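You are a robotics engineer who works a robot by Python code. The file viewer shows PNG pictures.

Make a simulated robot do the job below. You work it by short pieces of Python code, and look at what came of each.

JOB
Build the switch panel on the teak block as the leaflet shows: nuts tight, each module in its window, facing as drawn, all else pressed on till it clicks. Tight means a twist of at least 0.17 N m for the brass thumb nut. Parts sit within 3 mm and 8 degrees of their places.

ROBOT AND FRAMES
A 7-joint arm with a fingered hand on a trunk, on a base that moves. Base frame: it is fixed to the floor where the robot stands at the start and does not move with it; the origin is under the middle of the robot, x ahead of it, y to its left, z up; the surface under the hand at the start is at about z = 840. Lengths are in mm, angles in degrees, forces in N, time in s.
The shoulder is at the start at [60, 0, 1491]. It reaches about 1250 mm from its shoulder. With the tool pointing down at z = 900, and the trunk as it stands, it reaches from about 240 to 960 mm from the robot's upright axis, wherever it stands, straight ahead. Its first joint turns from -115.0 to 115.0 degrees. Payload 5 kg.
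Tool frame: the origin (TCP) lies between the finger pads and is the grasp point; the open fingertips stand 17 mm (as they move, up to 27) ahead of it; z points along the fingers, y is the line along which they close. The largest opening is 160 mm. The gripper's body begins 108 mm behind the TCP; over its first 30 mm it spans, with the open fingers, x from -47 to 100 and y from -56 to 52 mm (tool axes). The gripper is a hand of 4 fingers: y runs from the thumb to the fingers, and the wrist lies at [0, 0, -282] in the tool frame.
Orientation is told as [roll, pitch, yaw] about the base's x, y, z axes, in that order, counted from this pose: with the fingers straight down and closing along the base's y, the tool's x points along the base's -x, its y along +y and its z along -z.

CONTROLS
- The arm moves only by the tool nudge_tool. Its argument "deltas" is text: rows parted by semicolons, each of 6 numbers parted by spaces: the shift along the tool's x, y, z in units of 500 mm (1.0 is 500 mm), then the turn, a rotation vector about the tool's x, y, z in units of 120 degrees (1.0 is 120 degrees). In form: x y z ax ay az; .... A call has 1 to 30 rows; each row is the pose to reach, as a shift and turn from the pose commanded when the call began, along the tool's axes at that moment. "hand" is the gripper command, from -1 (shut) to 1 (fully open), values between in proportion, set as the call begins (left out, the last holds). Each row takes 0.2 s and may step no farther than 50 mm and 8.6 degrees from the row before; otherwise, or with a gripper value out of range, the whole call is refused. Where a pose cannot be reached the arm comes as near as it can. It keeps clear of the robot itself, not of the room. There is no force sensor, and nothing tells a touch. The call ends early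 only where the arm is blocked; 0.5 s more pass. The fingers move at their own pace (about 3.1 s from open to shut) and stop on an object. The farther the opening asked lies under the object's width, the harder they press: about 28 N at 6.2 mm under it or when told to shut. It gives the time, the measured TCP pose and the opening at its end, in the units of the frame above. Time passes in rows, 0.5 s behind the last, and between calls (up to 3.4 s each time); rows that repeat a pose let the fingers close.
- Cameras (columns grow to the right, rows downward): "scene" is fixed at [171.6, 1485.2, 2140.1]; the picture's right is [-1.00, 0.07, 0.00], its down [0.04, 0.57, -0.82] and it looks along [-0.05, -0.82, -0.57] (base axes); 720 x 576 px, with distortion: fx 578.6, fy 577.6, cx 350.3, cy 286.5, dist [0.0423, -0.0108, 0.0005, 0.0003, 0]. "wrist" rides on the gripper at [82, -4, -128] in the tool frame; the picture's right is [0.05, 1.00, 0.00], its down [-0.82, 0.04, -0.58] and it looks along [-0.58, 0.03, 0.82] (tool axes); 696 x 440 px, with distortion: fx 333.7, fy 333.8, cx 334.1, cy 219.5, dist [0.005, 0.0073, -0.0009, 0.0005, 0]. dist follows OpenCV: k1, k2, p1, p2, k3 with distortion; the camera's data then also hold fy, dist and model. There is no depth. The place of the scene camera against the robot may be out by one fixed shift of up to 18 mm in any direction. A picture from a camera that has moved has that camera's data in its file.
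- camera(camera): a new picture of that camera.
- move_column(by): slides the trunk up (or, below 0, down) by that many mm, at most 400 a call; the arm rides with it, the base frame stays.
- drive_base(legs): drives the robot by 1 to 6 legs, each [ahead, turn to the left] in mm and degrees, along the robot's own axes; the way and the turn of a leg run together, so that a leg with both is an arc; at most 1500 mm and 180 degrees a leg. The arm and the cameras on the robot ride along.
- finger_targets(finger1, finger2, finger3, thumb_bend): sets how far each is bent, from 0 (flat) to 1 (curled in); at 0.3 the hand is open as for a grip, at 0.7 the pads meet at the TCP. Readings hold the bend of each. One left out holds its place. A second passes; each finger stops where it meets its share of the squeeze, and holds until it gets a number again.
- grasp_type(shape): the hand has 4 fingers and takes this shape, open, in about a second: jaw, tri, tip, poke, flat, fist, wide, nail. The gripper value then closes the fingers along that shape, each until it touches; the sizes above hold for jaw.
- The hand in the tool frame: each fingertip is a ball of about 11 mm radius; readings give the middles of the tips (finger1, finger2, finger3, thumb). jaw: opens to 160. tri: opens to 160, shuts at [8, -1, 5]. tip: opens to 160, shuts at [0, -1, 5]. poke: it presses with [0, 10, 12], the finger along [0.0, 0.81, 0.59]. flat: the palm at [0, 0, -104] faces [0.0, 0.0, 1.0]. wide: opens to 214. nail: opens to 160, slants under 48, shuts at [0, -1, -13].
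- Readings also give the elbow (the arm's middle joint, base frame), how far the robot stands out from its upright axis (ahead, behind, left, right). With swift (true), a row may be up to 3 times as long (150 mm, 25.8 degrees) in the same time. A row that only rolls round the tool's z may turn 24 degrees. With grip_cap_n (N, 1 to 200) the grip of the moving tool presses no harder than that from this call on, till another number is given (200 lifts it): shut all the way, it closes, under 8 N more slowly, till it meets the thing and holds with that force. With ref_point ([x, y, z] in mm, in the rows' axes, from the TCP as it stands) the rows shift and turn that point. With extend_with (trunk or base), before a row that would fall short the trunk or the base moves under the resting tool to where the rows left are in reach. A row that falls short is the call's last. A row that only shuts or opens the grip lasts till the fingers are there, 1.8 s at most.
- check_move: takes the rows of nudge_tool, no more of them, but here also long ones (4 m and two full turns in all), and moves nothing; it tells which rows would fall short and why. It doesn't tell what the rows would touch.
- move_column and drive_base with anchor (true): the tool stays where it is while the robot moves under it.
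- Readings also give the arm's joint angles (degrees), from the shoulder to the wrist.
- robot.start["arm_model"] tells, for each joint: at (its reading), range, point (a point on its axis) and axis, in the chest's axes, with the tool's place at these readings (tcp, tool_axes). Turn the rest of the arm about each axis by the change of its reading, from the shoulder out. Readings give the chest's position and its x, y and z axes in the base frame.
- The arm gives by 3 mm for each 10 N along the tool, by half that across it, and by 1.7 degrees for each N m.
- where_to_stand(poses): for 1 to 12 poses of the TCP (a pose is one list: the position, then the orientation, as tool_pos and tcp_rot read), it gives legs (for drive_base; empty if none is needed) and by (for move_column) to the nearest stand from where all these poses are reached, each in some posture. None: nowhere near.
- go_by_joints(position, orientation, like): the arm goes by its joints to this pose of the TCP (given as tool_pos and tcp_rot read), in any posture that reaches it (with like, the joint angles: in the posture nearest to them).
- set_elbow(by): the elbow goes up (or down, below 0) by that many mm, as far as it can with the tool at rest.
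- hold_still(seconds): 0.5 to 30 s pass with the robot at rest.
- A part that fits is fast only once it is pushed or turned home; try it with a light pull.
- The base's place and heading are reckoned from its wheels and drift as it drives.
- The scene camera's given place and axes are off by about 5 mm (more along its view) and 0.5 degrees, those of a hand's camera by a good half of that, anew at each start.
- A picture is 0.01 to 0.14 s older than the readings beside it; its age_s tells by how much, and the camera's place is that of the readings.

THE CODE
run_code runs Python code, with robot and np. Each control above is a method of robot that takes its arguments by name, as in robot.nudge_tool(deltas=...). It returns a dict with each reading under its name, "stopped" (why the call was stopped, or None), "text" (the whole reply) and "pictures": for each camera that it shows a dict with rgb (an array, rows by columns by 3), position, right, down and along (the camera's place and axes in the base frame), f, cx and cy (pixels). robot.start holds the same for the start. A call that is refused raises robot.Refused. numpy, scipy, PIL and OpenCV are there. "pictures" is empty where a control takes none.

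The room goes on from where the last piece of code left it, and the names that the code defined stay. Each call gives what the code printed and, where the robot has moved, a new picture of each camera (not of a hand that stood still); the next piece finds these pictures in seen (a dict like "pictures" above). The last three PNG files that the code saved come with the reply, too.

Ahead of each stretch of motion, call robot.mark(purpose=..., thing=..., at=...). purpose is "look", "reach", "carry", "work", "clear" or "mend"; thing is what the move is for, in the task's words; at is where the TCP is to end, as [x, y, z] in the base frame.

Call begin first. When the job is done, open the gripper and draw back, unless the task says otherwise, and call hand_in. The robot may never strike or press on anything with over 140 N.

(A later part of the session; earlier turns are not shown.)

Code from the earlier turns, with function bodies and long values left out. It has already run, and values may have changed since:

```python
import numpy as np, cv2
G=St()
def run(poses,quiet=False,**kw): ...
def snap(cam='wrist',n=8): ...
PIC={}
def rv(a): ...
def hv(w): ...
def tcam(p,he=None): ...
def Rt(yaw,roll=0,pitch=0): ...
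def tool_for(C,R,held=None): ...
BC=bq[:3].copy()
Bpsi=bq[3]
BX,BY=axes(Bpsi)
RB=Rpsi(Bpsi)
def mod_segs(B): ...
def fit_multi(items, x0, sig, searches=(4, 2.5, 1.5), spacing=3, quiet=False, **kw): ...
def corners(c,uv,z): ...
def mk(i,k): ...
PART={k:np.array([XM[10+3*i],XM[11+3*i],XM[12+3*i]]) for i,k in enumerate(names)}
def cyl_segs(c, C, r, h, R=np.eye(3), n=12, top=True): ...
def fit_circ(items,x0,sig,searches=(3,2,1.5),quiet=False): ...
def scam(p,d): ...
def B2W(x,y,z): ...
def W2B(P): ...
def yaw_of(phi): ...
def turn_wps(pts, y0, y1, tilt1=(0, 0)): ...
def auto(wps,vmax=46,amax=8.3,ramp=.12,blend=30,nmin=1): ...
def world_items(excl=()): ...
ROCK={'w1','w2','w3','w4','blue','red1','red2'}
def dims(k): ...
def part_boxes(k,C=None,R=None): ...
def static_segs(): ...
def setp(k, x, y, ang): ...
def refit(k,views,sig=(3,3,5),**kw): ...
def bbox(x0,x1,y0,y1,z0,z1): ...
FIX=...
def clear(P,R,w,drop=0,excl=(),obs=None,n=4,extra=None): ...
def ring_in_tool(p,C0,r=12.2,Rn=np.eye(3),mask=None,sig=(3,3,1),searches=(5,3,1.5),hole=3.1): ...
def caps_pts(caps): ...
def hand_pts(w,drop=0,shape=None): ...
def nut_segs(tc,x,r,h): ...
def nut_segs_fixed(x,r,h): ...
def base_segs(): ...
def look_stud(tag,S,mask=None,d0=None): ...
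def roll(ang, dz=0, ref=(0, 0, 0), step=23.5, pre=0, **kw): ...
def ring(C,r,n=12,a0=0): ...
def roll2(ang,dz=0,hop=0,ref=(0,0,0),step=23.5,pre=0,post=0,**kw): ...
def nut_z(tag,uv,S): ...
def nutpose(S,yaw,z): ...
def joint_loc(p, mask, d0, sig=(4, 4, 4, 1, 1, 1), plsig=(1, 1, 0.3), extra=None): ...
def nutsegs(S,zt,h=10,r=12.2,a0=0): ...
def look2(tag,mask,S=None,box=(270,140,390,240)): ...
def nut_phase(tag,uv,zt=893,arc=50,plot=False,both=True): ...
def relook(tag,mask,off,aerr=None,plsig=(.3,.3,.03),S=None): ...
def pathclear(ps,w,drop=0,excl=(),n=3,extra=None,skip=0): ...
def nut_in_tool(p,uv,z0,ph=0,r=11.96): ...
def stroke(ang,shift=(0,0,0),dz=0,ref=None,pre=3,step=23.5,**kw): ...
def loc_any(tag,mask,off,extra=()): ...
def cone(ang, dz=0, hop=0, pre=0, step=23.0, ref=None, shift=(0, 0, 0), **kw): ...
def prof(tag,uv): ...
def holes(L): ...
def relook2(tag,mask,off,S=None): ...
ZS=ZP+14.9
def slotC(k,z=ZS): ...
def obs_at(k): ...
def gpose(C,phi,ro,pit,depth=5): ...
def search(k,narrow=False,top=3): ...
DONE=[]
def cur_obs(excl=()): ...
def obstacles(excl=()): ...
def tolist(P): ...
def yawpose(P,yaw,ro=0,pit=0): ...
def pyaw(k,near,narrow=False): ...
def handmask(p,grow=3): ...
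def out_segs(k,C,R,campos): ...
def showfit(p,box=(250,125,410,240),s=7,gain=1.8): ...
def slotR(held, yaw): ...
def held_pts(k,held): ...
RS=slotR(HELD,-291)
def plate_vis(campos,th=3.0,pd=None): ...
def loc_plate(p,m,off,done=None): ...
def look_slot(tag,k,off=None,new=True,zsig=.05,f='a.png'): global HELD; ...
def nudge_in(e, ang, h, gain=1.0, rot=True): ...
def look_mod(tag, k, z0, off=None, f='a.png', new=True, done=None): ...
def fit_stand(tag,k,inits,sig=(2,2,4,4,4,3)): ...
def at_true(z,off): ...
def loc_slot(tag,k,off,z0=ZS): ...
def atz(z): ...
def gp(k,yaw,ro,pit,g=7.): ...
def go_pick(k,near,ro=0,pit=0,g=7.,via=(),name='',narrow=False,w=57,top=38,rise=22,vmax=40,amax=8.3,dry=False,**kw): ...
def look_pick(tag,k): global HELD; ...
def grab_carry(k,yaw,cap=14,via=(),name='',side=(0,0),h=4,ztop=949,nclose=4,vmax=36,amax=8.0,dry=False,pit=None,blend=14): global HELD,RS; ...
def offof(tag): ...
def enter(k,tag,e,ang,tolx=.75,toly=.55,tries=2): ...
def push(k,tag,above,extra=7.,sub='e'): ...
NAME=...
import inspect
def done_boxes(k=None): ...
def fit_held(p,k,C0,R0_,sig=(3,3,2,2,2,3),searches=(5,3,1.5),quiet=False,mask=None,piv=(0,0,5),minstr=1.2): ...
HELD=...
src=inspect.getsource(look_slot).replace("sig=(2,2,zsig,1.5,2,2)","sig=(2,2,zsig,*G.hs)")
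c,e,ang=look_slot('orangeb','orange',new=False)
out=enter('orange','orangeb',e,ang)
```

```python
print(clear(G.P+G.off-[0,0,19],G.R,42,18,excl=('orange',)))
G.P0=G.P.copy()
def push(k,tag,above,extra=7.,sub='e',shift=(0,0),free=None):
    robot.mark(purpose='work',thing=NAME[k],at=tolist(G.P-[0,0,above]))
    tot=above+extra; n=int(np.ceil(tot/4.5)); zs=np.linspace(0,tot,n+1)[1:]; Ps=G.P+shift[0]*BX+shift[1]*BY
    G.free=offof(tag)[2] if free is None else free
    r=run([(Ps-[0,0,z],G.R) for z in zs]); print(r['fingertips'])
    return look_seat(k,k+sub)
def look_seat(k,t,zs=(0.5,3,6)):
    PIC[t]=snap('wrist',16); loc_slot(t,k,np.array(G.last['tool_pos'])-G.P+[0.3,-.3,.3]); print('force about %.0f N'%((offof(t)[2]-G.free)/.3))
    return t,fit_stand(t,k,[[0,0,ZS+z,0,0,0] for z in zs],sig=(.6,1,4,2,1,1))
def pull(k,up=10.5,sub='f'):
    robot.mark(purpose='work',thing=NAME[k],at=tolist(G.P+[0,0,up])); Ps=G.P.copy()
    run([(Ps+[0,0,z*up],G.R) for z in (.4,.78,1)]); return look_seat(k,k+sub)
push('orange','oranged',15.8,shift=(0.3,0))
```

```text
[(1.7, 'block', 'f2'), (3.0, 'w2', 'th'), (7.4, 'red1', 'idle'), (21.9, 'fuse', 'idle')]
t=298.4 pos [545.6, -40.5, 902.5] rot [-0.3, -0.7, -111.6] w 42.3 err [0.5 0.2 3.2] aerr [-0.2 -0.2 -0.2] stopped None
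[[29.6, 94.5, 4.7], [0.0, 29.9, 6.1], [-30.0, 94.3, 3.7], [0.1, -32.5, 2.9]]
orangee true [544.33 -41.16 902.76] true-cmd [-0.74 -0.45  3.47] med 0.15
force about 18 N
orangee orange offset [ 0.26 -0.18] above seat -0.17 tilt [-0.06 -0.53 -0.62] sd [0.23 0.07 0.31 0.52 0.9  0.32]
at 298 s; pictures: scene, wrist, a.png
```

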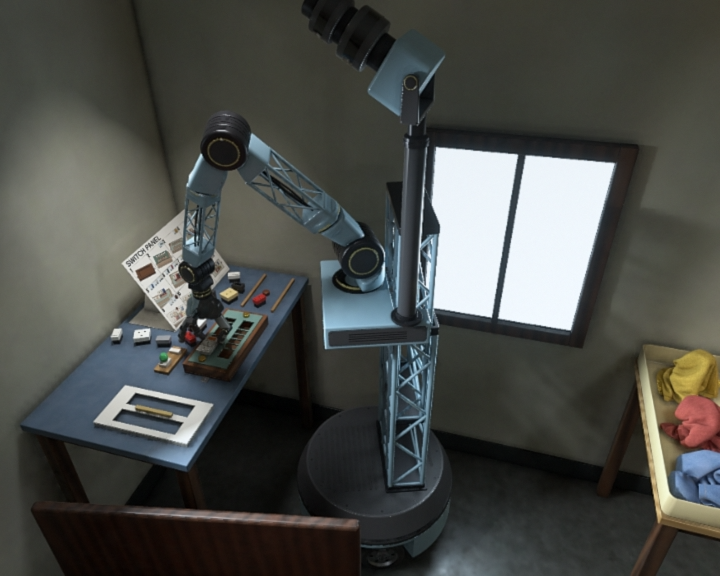

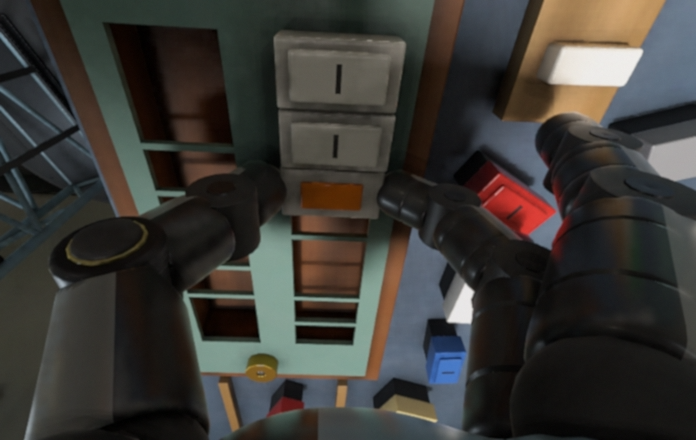

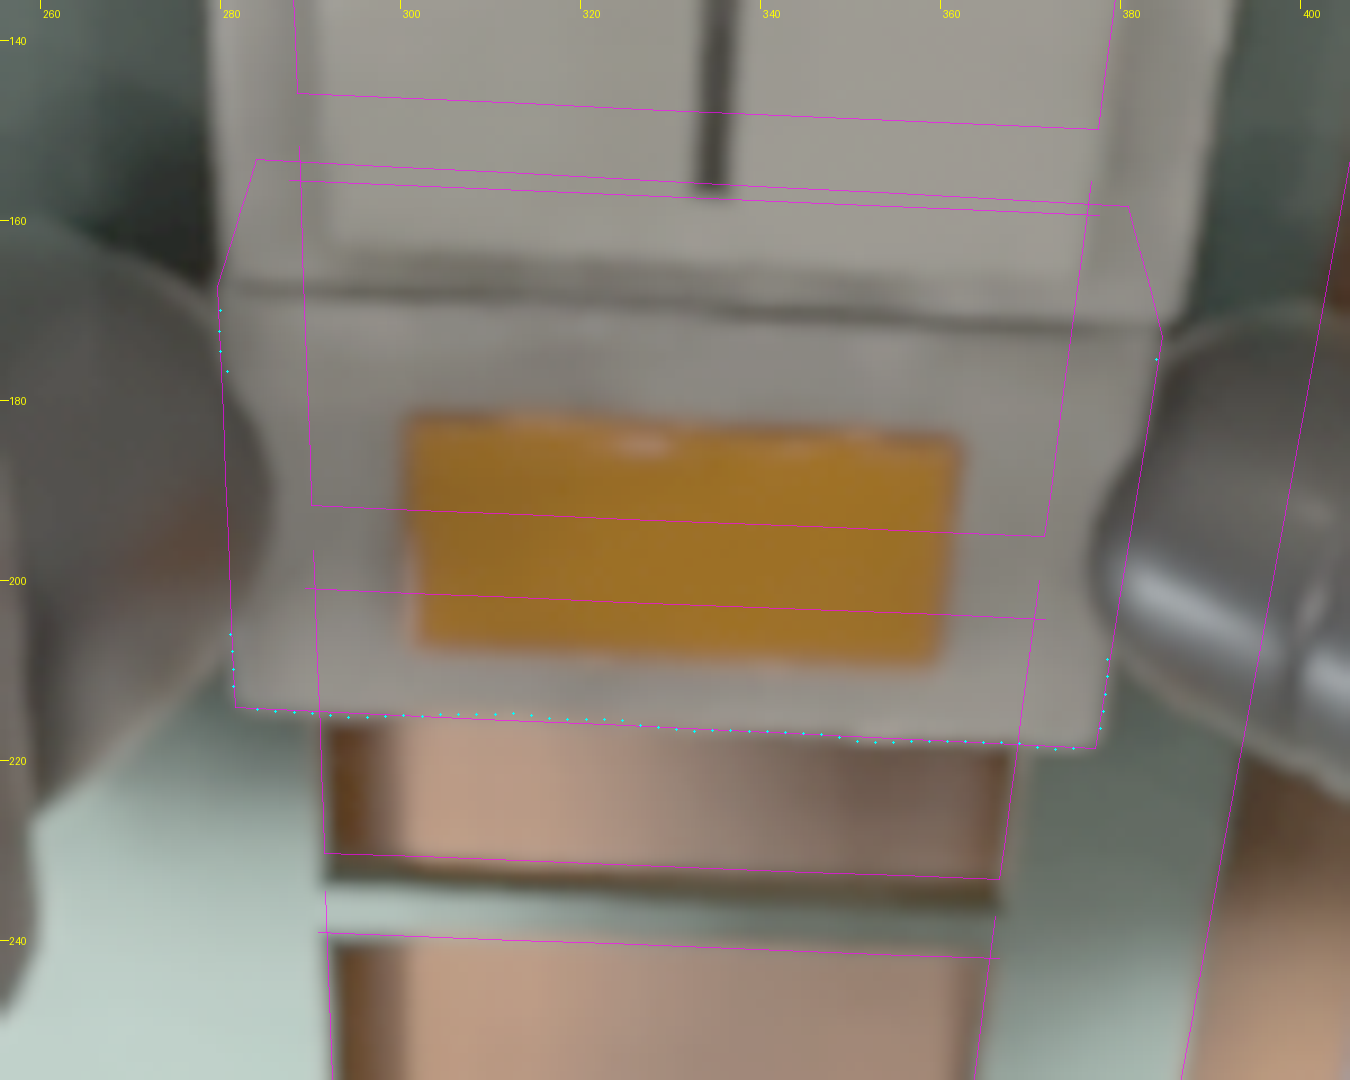

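```python
pull('orange')
DONE.append('orange')
search('w3')
Pg,Rg=gp('w3',pyaw('w3',-1),0,-15)
via=[(np.r_[G.P[:2]+.12*(Pg-G.P)[:2],950],Rt(-104)),(np.r_[G.P[:2]+.92*(Pg-G.P)[:2],940],Rt(-8,0,-14))]
go_pick('w3',-1,0,-15,name=NAME['w3'],dry=True,via=via)
```

```text
t=299.3 pos [545.5, -41.3, 905.4] rot [-0.4, -0.8, -111.6] w 41.8 err [ 0.4 -0.6 -4.4] aerr [-0.2 -0.1 -0.2] stopped None
orangef true [544.48 -41.25 905.63] true-cmd [-0.58 -0.54 -4.16] med 0.13
force about -8 N
orangef orange offset [0.24 0.02] above seat 0.55 tilt [-0.65 -0.91 -0.37] sd [0.23 0.07 0.3  0.53 0.88 0.32]
w3  phi 20 (-25.6, -12, 25, (-19.0, 'wall', 'idle'), (-19.6, 'wall', 'idle'))
w3  phi 200 (9.1, -3, -15, (11.3, 'leaflet', 'wrist'), (11.3, 'leaflet', 'wrist'))
yaw -0.820486569668958 19 [(5.3, 'leaflet', 'th', 13), (5.6, 'w3', 'f2', 18), (19.4, 'wall', 'th', 17), (23.2, 'orange', 'th', 2), (24.4, 'w2', 'th', 2)] True
at 299 s; pictures: scene, wrist, a.png
```

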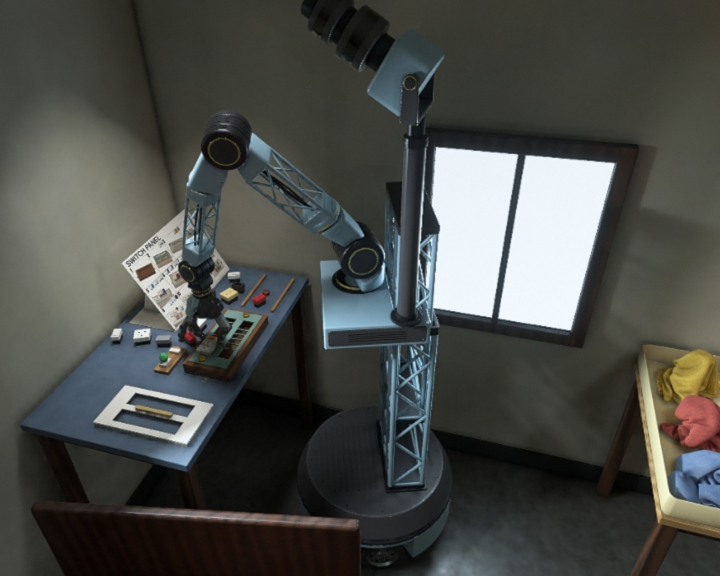

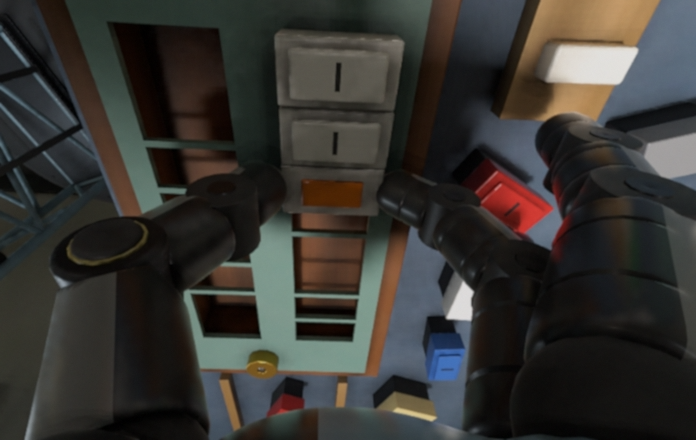

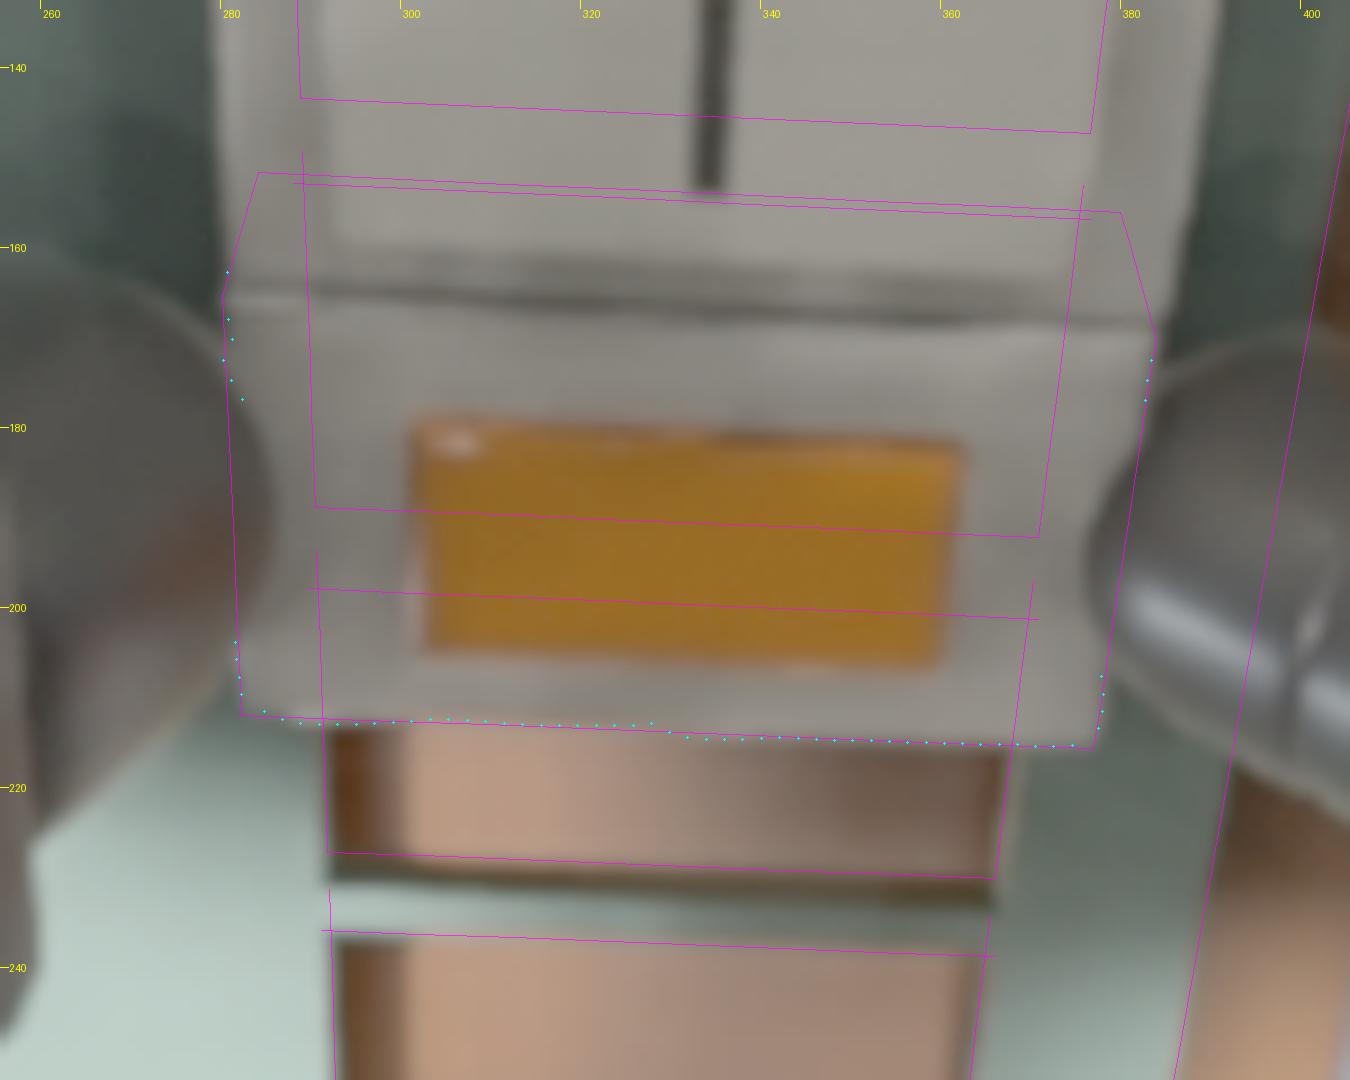

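```python
for n in ('leaflet','wall'):
    for C_,R_,h_ in FIX[n]: print(n,W2B(C_),h_,RB.T@R_)
def bw(X,Y,z): return np.r_[B2W([X,Y,0])[:2] if False else (BC+X*BX+Y*BY)[:2],z]
for ro,pit in((0,-15),(-3,-15),(0,-18),(0,-20)):
    via=[(bw(-52,60,950),Rt(-105)),(bw(-120,230,950),Rt(-45,0,-8)),(bw(-90,360,935),Rt(-4,ro,pit))]
    go_pick('w3',-1,ro,pit,name=NAME['w3'],dry=True,via=via,w=58)
    print(clear(*gp('w3',pyaw('w3',-1),ro,pit),42,18,excl=('w3',)))
```

```text
leaflet [233.01 291.55 968.17] (213, 150, 3) [[ 1.   -0.    0.  ]
 [ 0.    0.5  -0.87]
 [ 0.    0.87  0.5 ]]
leaflet [207.5  297.5  840.89] (192.5, 97.5, np.float64(1.5)) [[1. 0. 0.]
 [0. 1. 0.]
 [0. 0. 1.]]
leaflet [207.5  347.5  924.39] (122.5, 47.5, np.float64(85.0)) [[1. 0. 0.]
 [0. 1. 0.]
 [0. 0. 1.]]
wall [  -0.   469.5 1250. ] (750.0, 37.5, 1250.0) [[1. 0. 0.]
 [0. 1. 0.]
 [0. 0. 1.]]
yaw -0.820486569668958 19 [(6.1, 'w3', 'f2', 18), (18.6, 'leaflet', 'palm', 17), (19.2, 'wall', 'th', 17), (25.4, 'table', 'th', 18), (25.8, 'orange', 'th', 2)] True
[(18.6, 'table', 'idle'), (20.5, 'leaflet', 'palm'), (20.9, 'wall', 'palm'), (47.7, 'pin3', 'idle')]
yaw -0.820486569668958 19 [(5.9, 'w3', 'th', 18), (12.1, 'leaflet', 'wrist', 18), (18.2, 'wall', 'palm', 17), (23.2, 'table', 'th', 18), (25.8, 'w2', 'th', 2)] True
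[(12.1, 'leaflet', 'wrist'), (18.2, 'wall', 'palm'), (23.6, 'table', 'th'), (48.4, 'pin3', 'idle')]
yaw -0.820486569668958 19 [(6.1, 'w3', 'f2', 18), (15.3, 'leaflet', 'palm', 17), (19.2, 'wall', 'th', 17), (25.4, 'table', 'th', 18), (25.9, 'orange', 'th', 2)] True
[(16.9, 'leaflet', 'palm'), (17.1, 'table', 'idle'), (22.0, 'wall', 'th'), (45.9, 'pin3', 'idle')]
yaw -0.820486569668958 19 [(6.1, 'w3', 'f2', 18), (13.3, 'leaflet', 'palm', 17), (19.3, 'wall', 'th', 17), (25.4, 'table', 'th', 18), (25.9, 'w2', 'th', 2)] True
[(14.7, 'leaflet', 'palm'), (16.2, 'table', 'idle'), (22.0, 'wall', 'th'), (44.6, 'pin3', 'idle')]
at 299 s; pictures: scene, wrist
```

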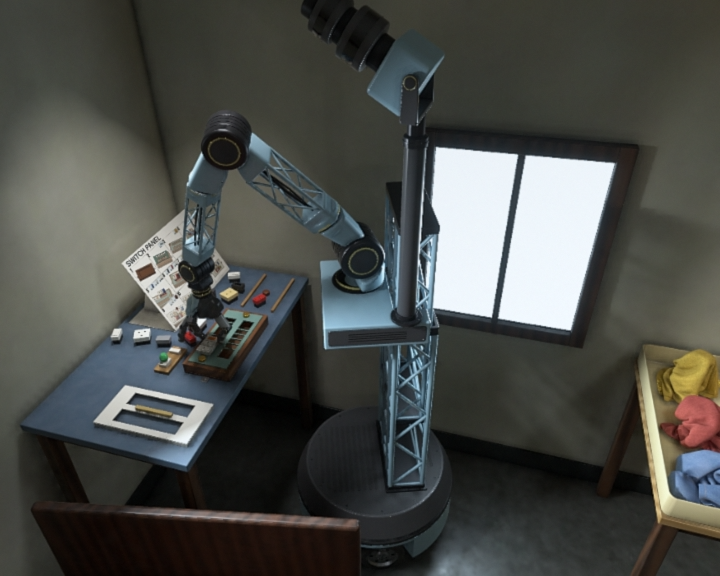

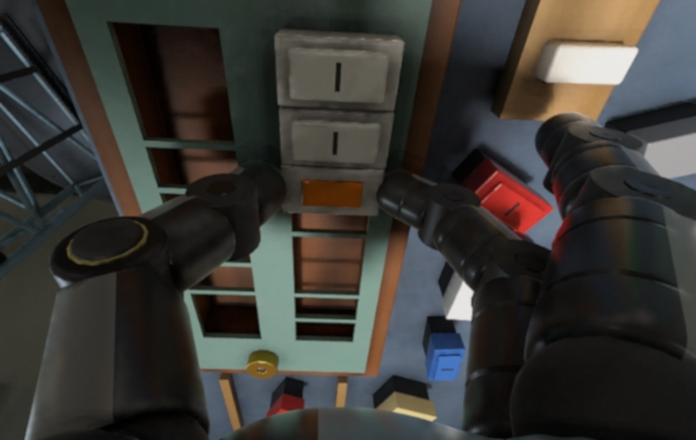

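```python
via=[(bw(-52,60,950),Rt(-105)),(bw(-120,230,950),Rt(-45,0,-8)),(bw(-90,360,935),Rt(-4,.5,-15))]
p=go_pick('w3',-1,.5,-15,name=NAME['w3'],via=via,w=59,vmax=34)
```

```text
yaw -0.820486569668958 19 [(6.6, 'w3', 'f2', 18), (19.1, 'wall', 'th', 17), (19.5, 'leaflet', 'palm', 17), (25.1, 'table', 'f2', 18), (26.0, 'orange', 'th', 2)] True
t=303.4 pos [883.0, -137.7, 883.1] rot [-0.5, -15.1, -1.2] w 58.5 err [ 0.4 -2.7  1. ] aerr [ 0.  -0.1 -0.4] stopped None
w3 in tool [-0.38  3.06  8.8 ] err [-1.19  3.35  1.87] dyaw 0.6 med 0.19 | top vs pinch (world) [ 1.69  3.31 -3.53]
at 303 s; pictures: scene, wrist, a.png
```

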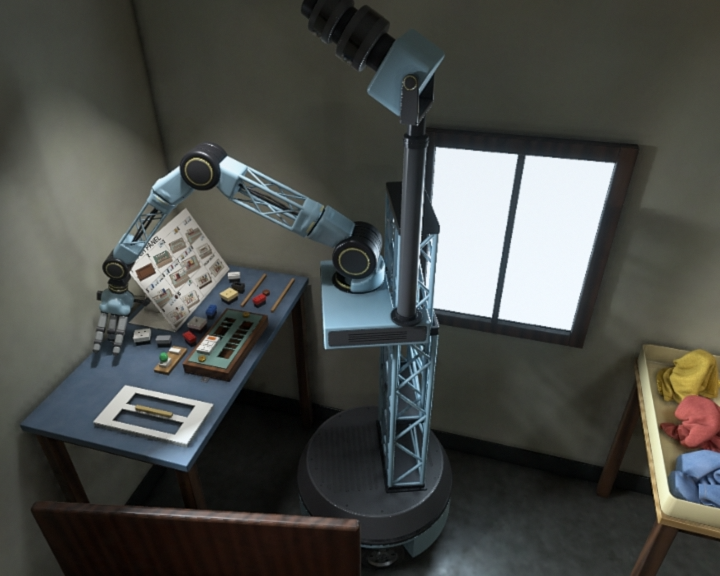

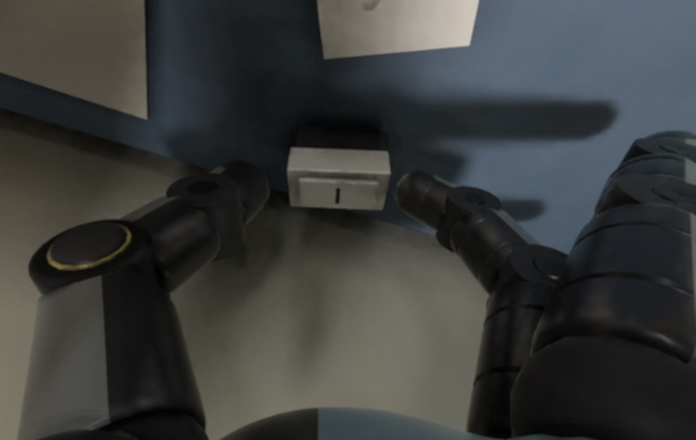

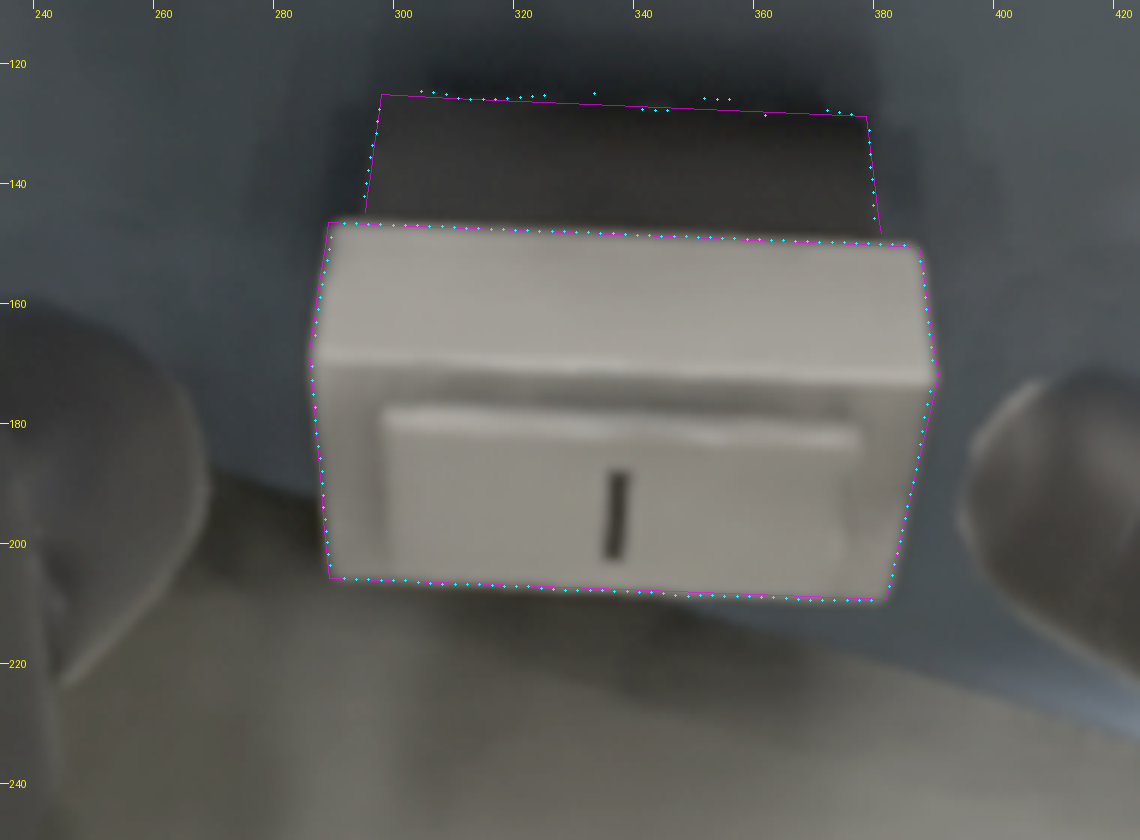

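```python
via=[(bw(-95,340,950),Rt(0,.5,-15)),(bw(-85,180,960),Rt(40,.5,-15))]
grab_carry('w3',69,name=NAME['w3'],side=(0.8,0),ztop=955,via=via,dry=True)
```

```text
17 [(3.1, 'orange', 'held', 15), (5.0, 'block', 'held', 16), (18.5, 'w2', 'held', 13), (21.0, 'wall', 'palm', 0), (21.1, 'leaflet', 'palm', 1)] True
at 303 s; pictures: scene, wrist
```

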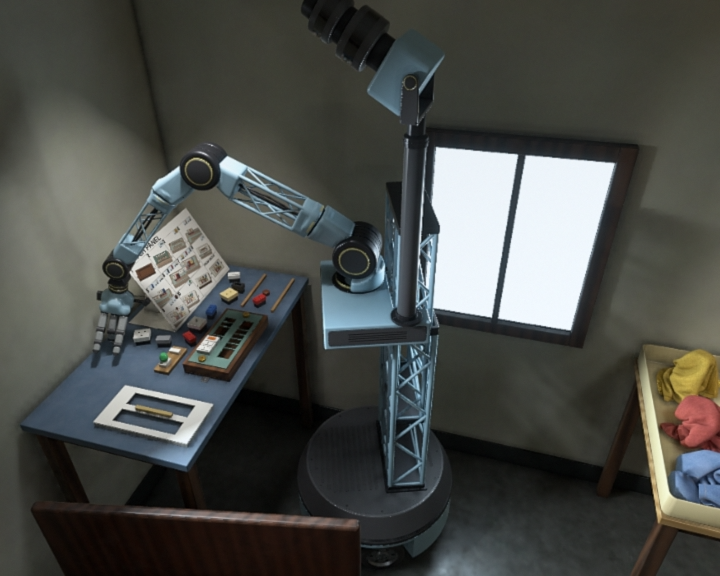

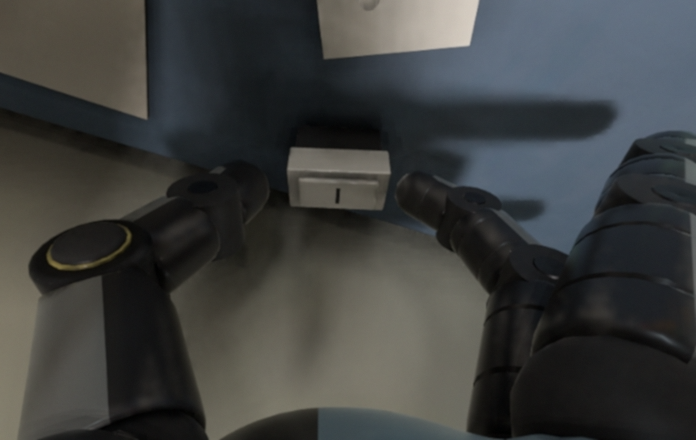

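```python
def seat_pose(k,yaw,held,up=0):
    Rs=slotR(held,yaw); return tool_for(slotC(k,ZS+up),Rs,held)
held=(np.array([.8,0,6.9]),HELD[1])
for yw in(69,-111):
    for up in(0,-1.5):
        P_,R_=seat_pose('w3',yw,held,up)
        print(yw,up,clear(P_,R_,42,18,excl=('w3',),n=5),[W2B(P_+R_@[x,94.5,4.5]) for x in(-30,30)])
print(W2B(np.r_[PART['red1'][:2],0]),PART['red1'][2]-Bpsi)
```

```text
69 0 [(-2.3, 'block', 'idle'), (3.5, 'orange', 'f2'), (27.5, 'w2', 'f2'), (34.5, 'red1', 'th'), (40.9, 'table', 'idle')] [array([-42.  , -59.5 , 907.66]), array([ 15.98, -60.14, 892.25])]
69 -1.5 [(-3.8, 'block', 'idle'), (3.5, 'orange', 'f2'), (27.5, 'w2', 'f2'), (33.7, 'red1', 'th'), (39.4, 'table', 'idle')] [array([-42.  , -59.5 , 906.16]), array([ 15.98, -60.14, 890.75])]
-111 0 [(4.4, 'block', 'th'), (4.7, 'red1', 'idle'), (4.8, 'orange', 'th'), (25.4, 'reg', 'idle'), (27.2, 'w2', 'th')] [array([ 18.37, 128.84, 907.66]), array([-39.61, 129.49, 892.25])]
-111 -1.5 [(2.9, 'block', 'th'), (3.4, 'red1', 'idle'), (4.6, 'orange', 'th'), (24.0, 'reg', 'idle'), (27.0, 'w2', 'th')] [array([ 18.37, 128.84, 906.16]), array([-39.61, 129.49, 890.75])]
[-19.35 134.83   0.  ] 150.4948397326762
at 303 s; pictures: none, as the robot has not moved
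```

```python
via=[(bw(-95,340,950),Rt(-1,.5,-15)),(bw(-105,170,962),Rt(-45,.5,-15))]
grab_carry('w3',-111,name=NAME['w3'],side=(0.8,0),ztop=960,via=via,dry=True)
```

```text
23 [(3.1, 'orange', 'held', 21), (5.0, 'block', 'held', 22), (21.0, 'wall', 'palm', 0), (21.3, 'w2', 'held', 16), (21.5, 'leaflet', 'palm', 1)] True
at 303 s; pictures: scene, wrist
```

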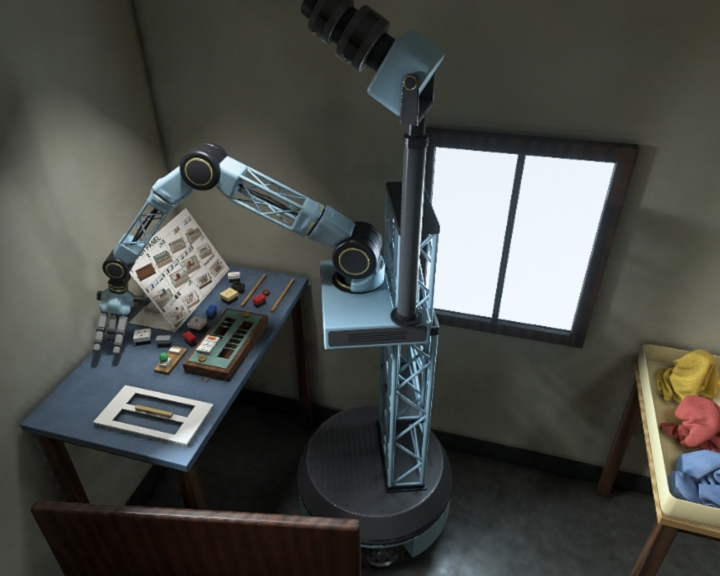

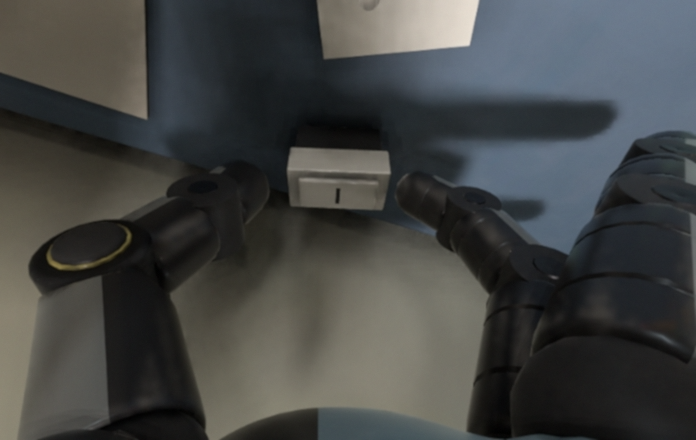

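```python
c,e,ang=grab_carry('w3',-111,name=NAME['w3'],side=(1.0,0),ztop=960,via=via)
```

```text
23 [(3.3, 'orange', 'held', 21), (5.0, 'block', 'held', 22), (21.0, 'wall', 'palm', 0), (21.3, 'w2', 'held', 16), (21.5, 'leaflet', 'palm', 1)] True
t=309.8 pos [536.0, -64.7, 928.0] rot [0.2, -15.0, -111.5] w 41.7 err [ 1.7  0.2 -1.3] aerr [-0.2 -0.1  0.2] stopped None
[[29.9, 101.1, 2.2], [0.0, 30.2, 5.9], [-29.2, 106.2, 1.0], [-0.2, -34.1, 4.2]]
in grip [ 1.11 -0.24  7.41] expected [0.82 0.2  6.93] turned [-1.52 -3.69  0.12]
w3b held [ 1.11 -0.28  7.41] (0.13) | bottom vs window [ 2.89 -0.14  2.99] tilt [ 1.82 -3.75  0.27] | true-cmd [ 0.02 -0.3  -1.56] med 0.12 n 405
at 310 s; pictures: scene, wrist, b.png, a.png
```

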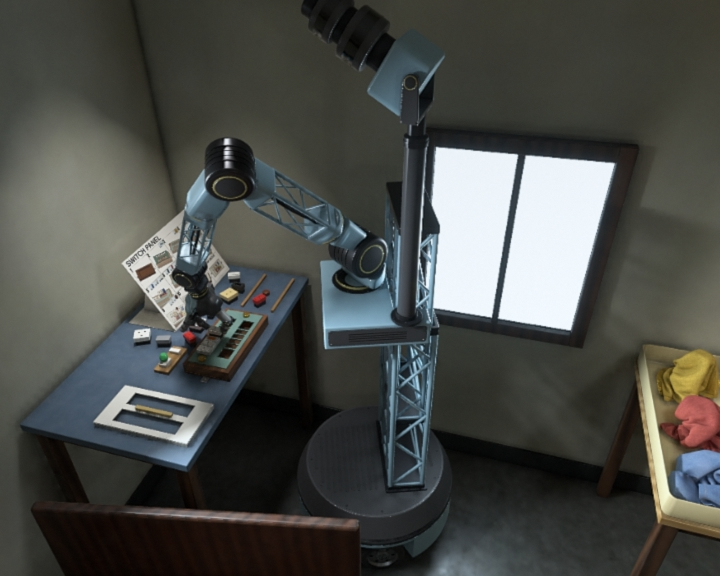

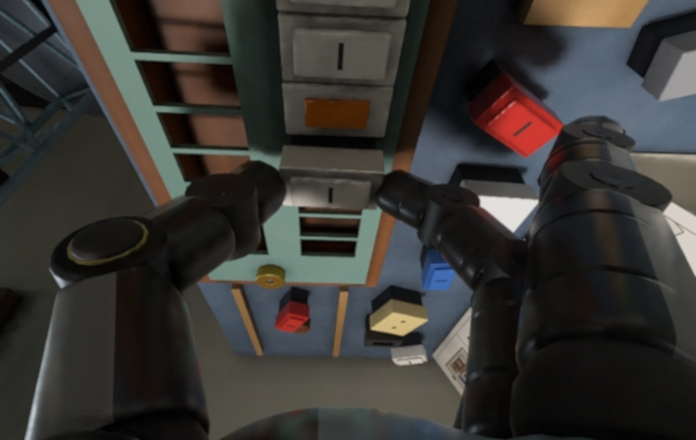

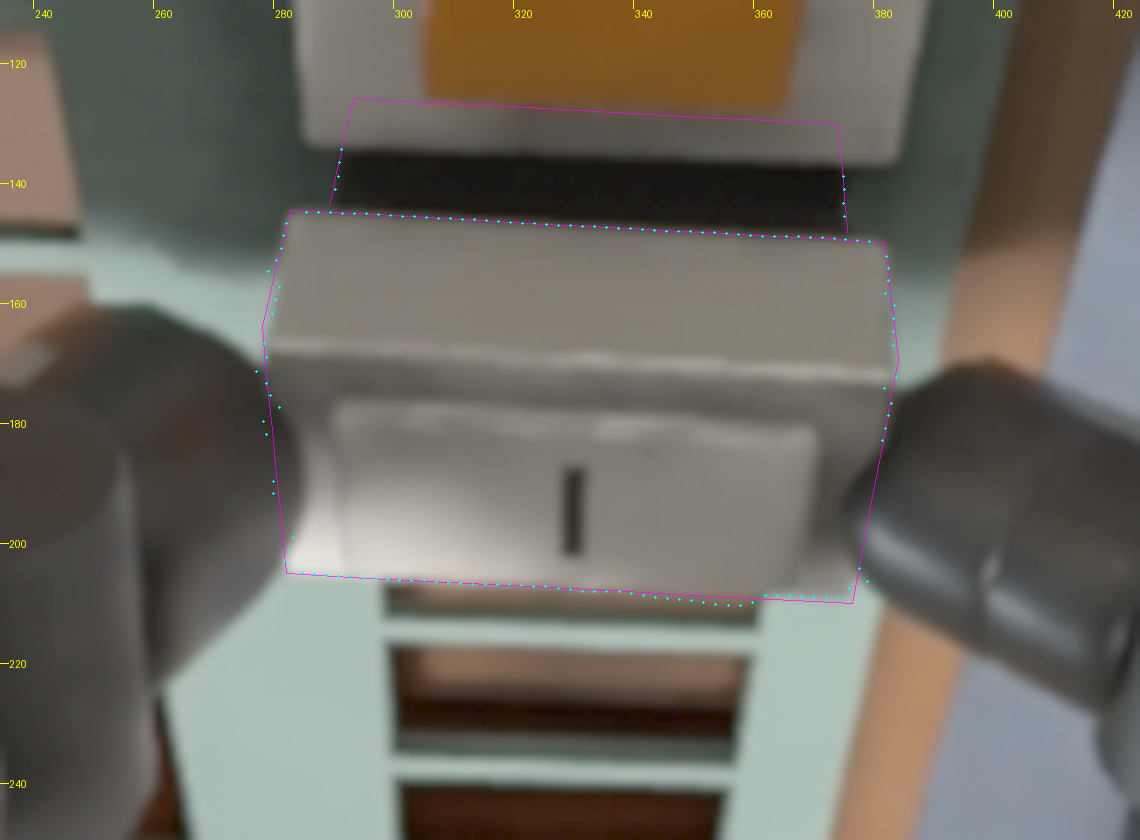

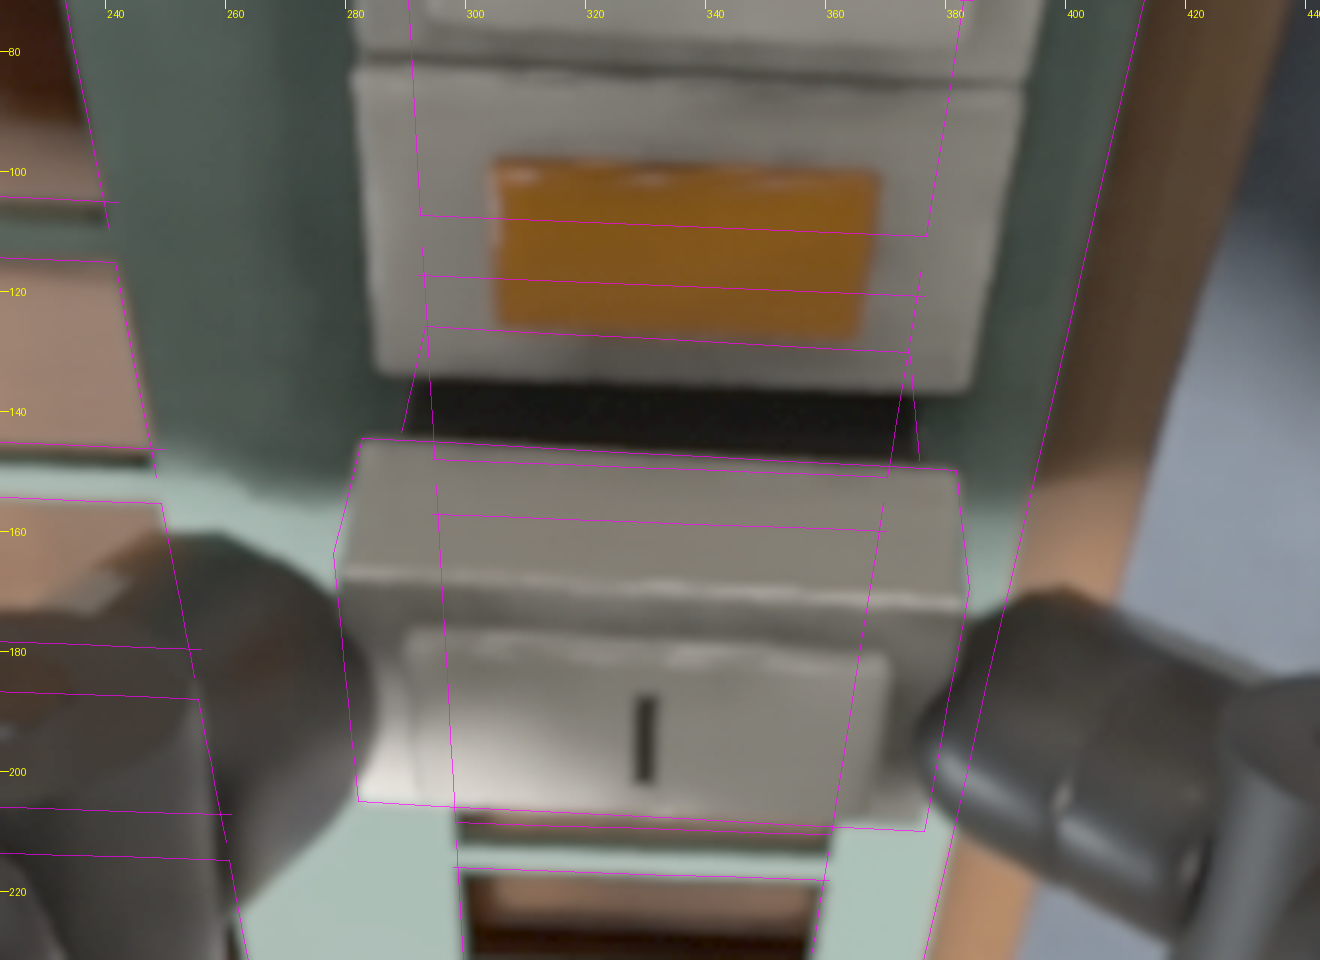

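```python
exp_=rv([1.52,3.69,-.12])@HELD[1]
def fit_held(p,k,C0,R0_,sig=(3,3,2,2,2,3),searches=(5,3,1.5),quiet=False,mask=None,piv=(0,0,5),minstr=1.2):
    t=tcam(p); m=handmask(p,1) if mask is None else mask; piv=np.array(piv,float)
    Pt,Rtl=p['cmd'][0]+G.off,p['cmd'][1]
    bx=[(Rtl.T@(C-Pt),Rtl.T@Rb,np.array(h)+[1.2,1.2,1.2]) for C,Rb,h in done_boxes(k)]
    if k in ROCK:
        Cb,Rb,h=part_boxes(k,C0,R0_)[2]; bx.append((Cb+Rb[:,2]*.8,Rb,np.array(h)+[.4,.6,.3]))
    def T(x): Q=rv(x[3:]); return piv+Q@(C0-piv)+x[:3],Q@R0_
    x=fit_multi([(t,m,lambda x:(out_segs(k,*T(x),t['position']),bx))],np.zeros(6),sig,searches,spacing=2,quiet=True,minstr=minstr); C,R=T(x)
    S=out_segs(k,C,R,t['position']); G.S=S
    if not quiet: print(k,'in tool',C,'drot',x[3:],'sd',G.sd)
    return C,R
for sg in (3,.5):
    hh=fit_held(PIC['w3b'],'w3',np.array([.8,.2,6.9]),exp_,sig=(2,2,1,1,sg,2),mask=handmask(PIC['w3b'],-4))
showfit(PIC['w3b'],box=(235,110,425,250),s=6).save('b.png')
HELD=hh; c,e,ang=look_slot('w3b','w3',new=False)
```

```text
w3 in tool [ 0.66 -0.1   8.04] drot [-0.74 -1.82  0.3 ] sd [0.14 0.05 0.21 0.31 0.76 0.17]
w3 in tool [ 0.53 -0.13  8.04] drot [-0.72 -0.51  0.32] sd [0.11 0.05 0.21 0.31 0.42 0.18]
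w3b held [ 0.55 -0.16  8.05] (0.12) | bottom vs window [ 1.76 -0.39  2.44] tilt [ 1.23 -0.71 -0.08] | true-cmd [ 0.02 -0.3  -1.56] med 0.13 n 407
at 310 s; pictures: b.png, a.png
```

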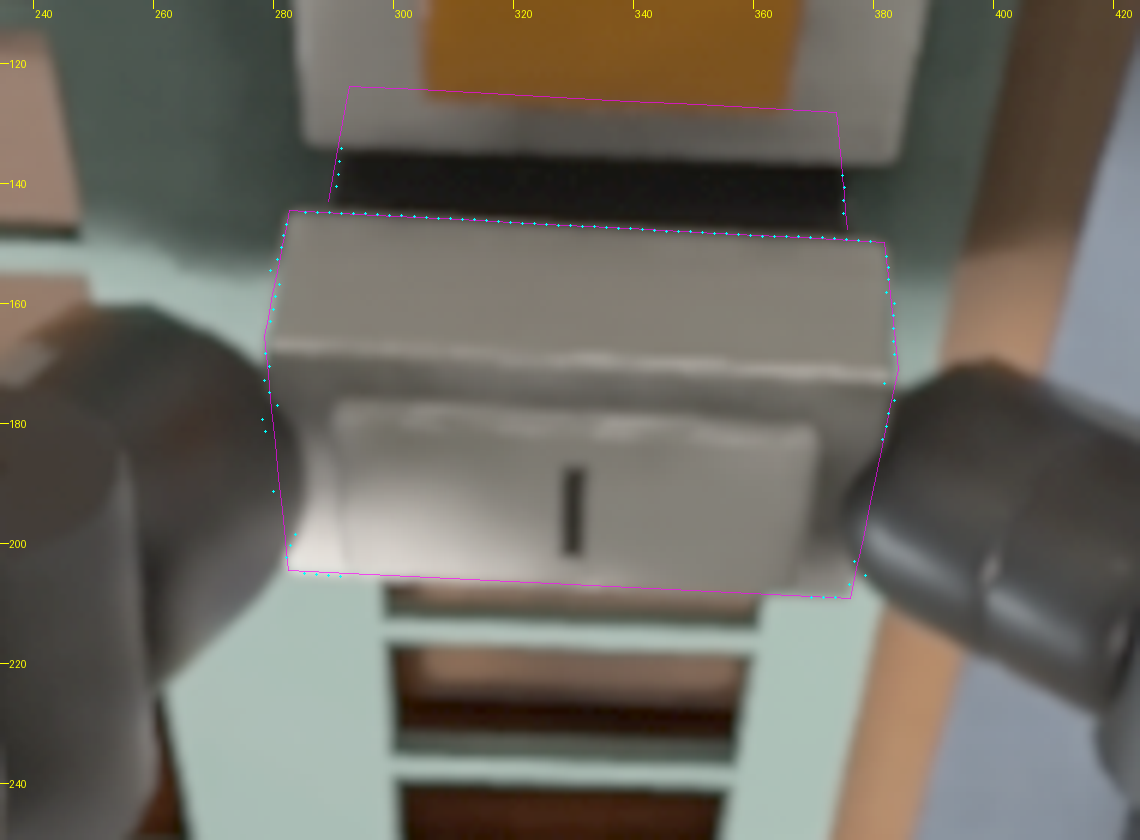

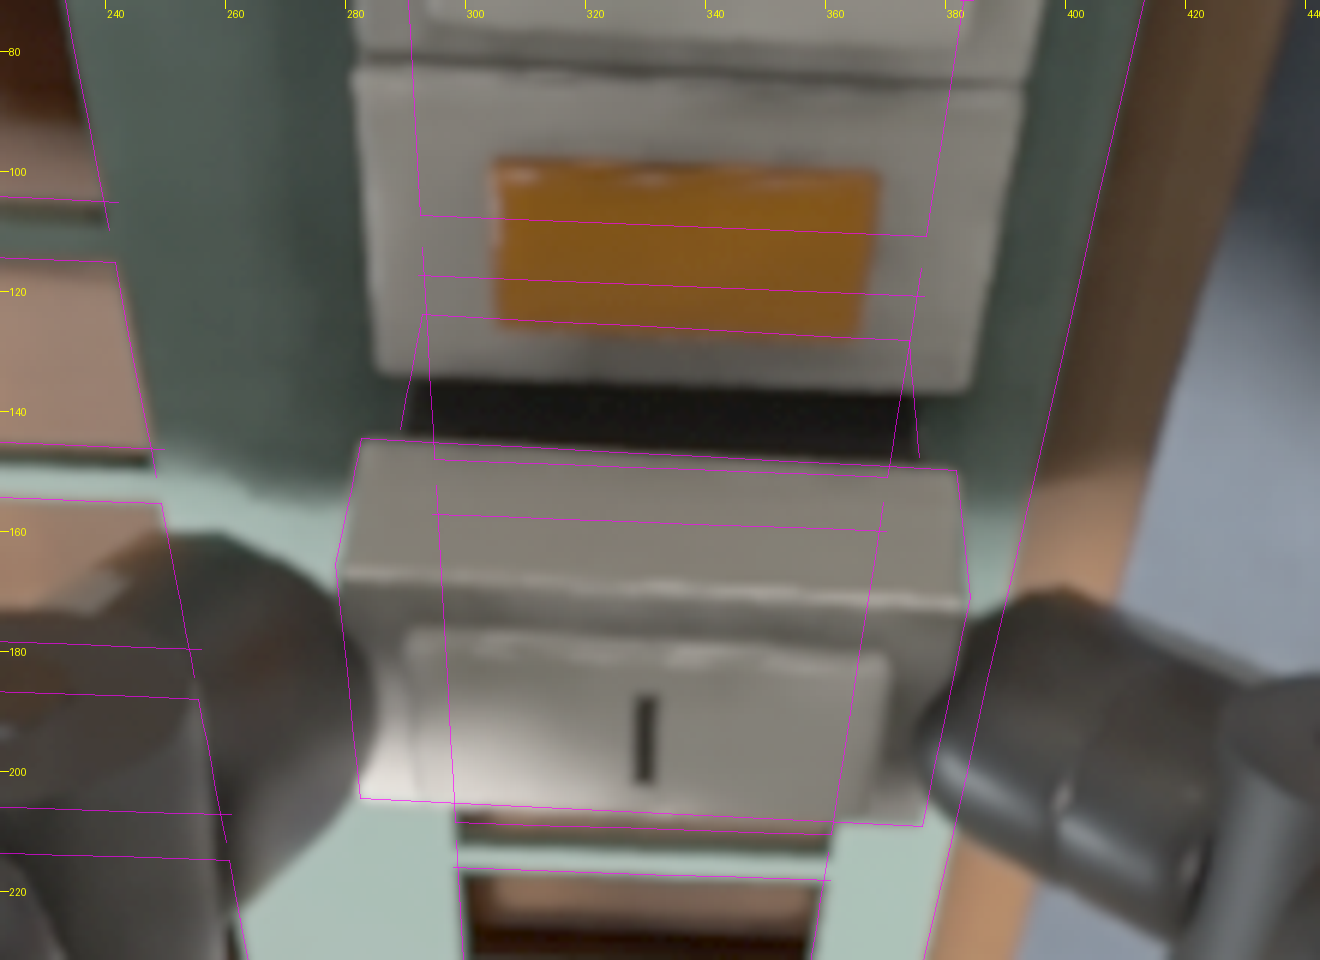

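```python
out=enter('w3','w3b',e,ang)
print(out)
```

```text
w3c held [ 0.55 -0.18  8.05] (0.10) | bottom vs window [-0.43 -0.06  1.58] tilt [ 0.23 -0.08 -0.25] | true-cmd [ 0.33  0.06 -0.97] med 0.13 n 424
w3d true [535.01 -64.53 922.96] true-cmd [-0.53 -0.15 -0.43] med 0.12
w3d w3 offset [-0.28 -0.88] above seat 18.21 tilt [ 0.27 -2.75 -0.15] sd [0.12 0.05 0.19 0.44 0.72 0.36]
give [ 0.5  -0.73  0.54]
('w3d', array([ -0.28,  -0.88, 915.61,   0.27,  -2.75,  -0.15]), array([-0.86, -0.2 ,  0.54]), True)
at 311 s; pictures: scene, wrist, a.png
```

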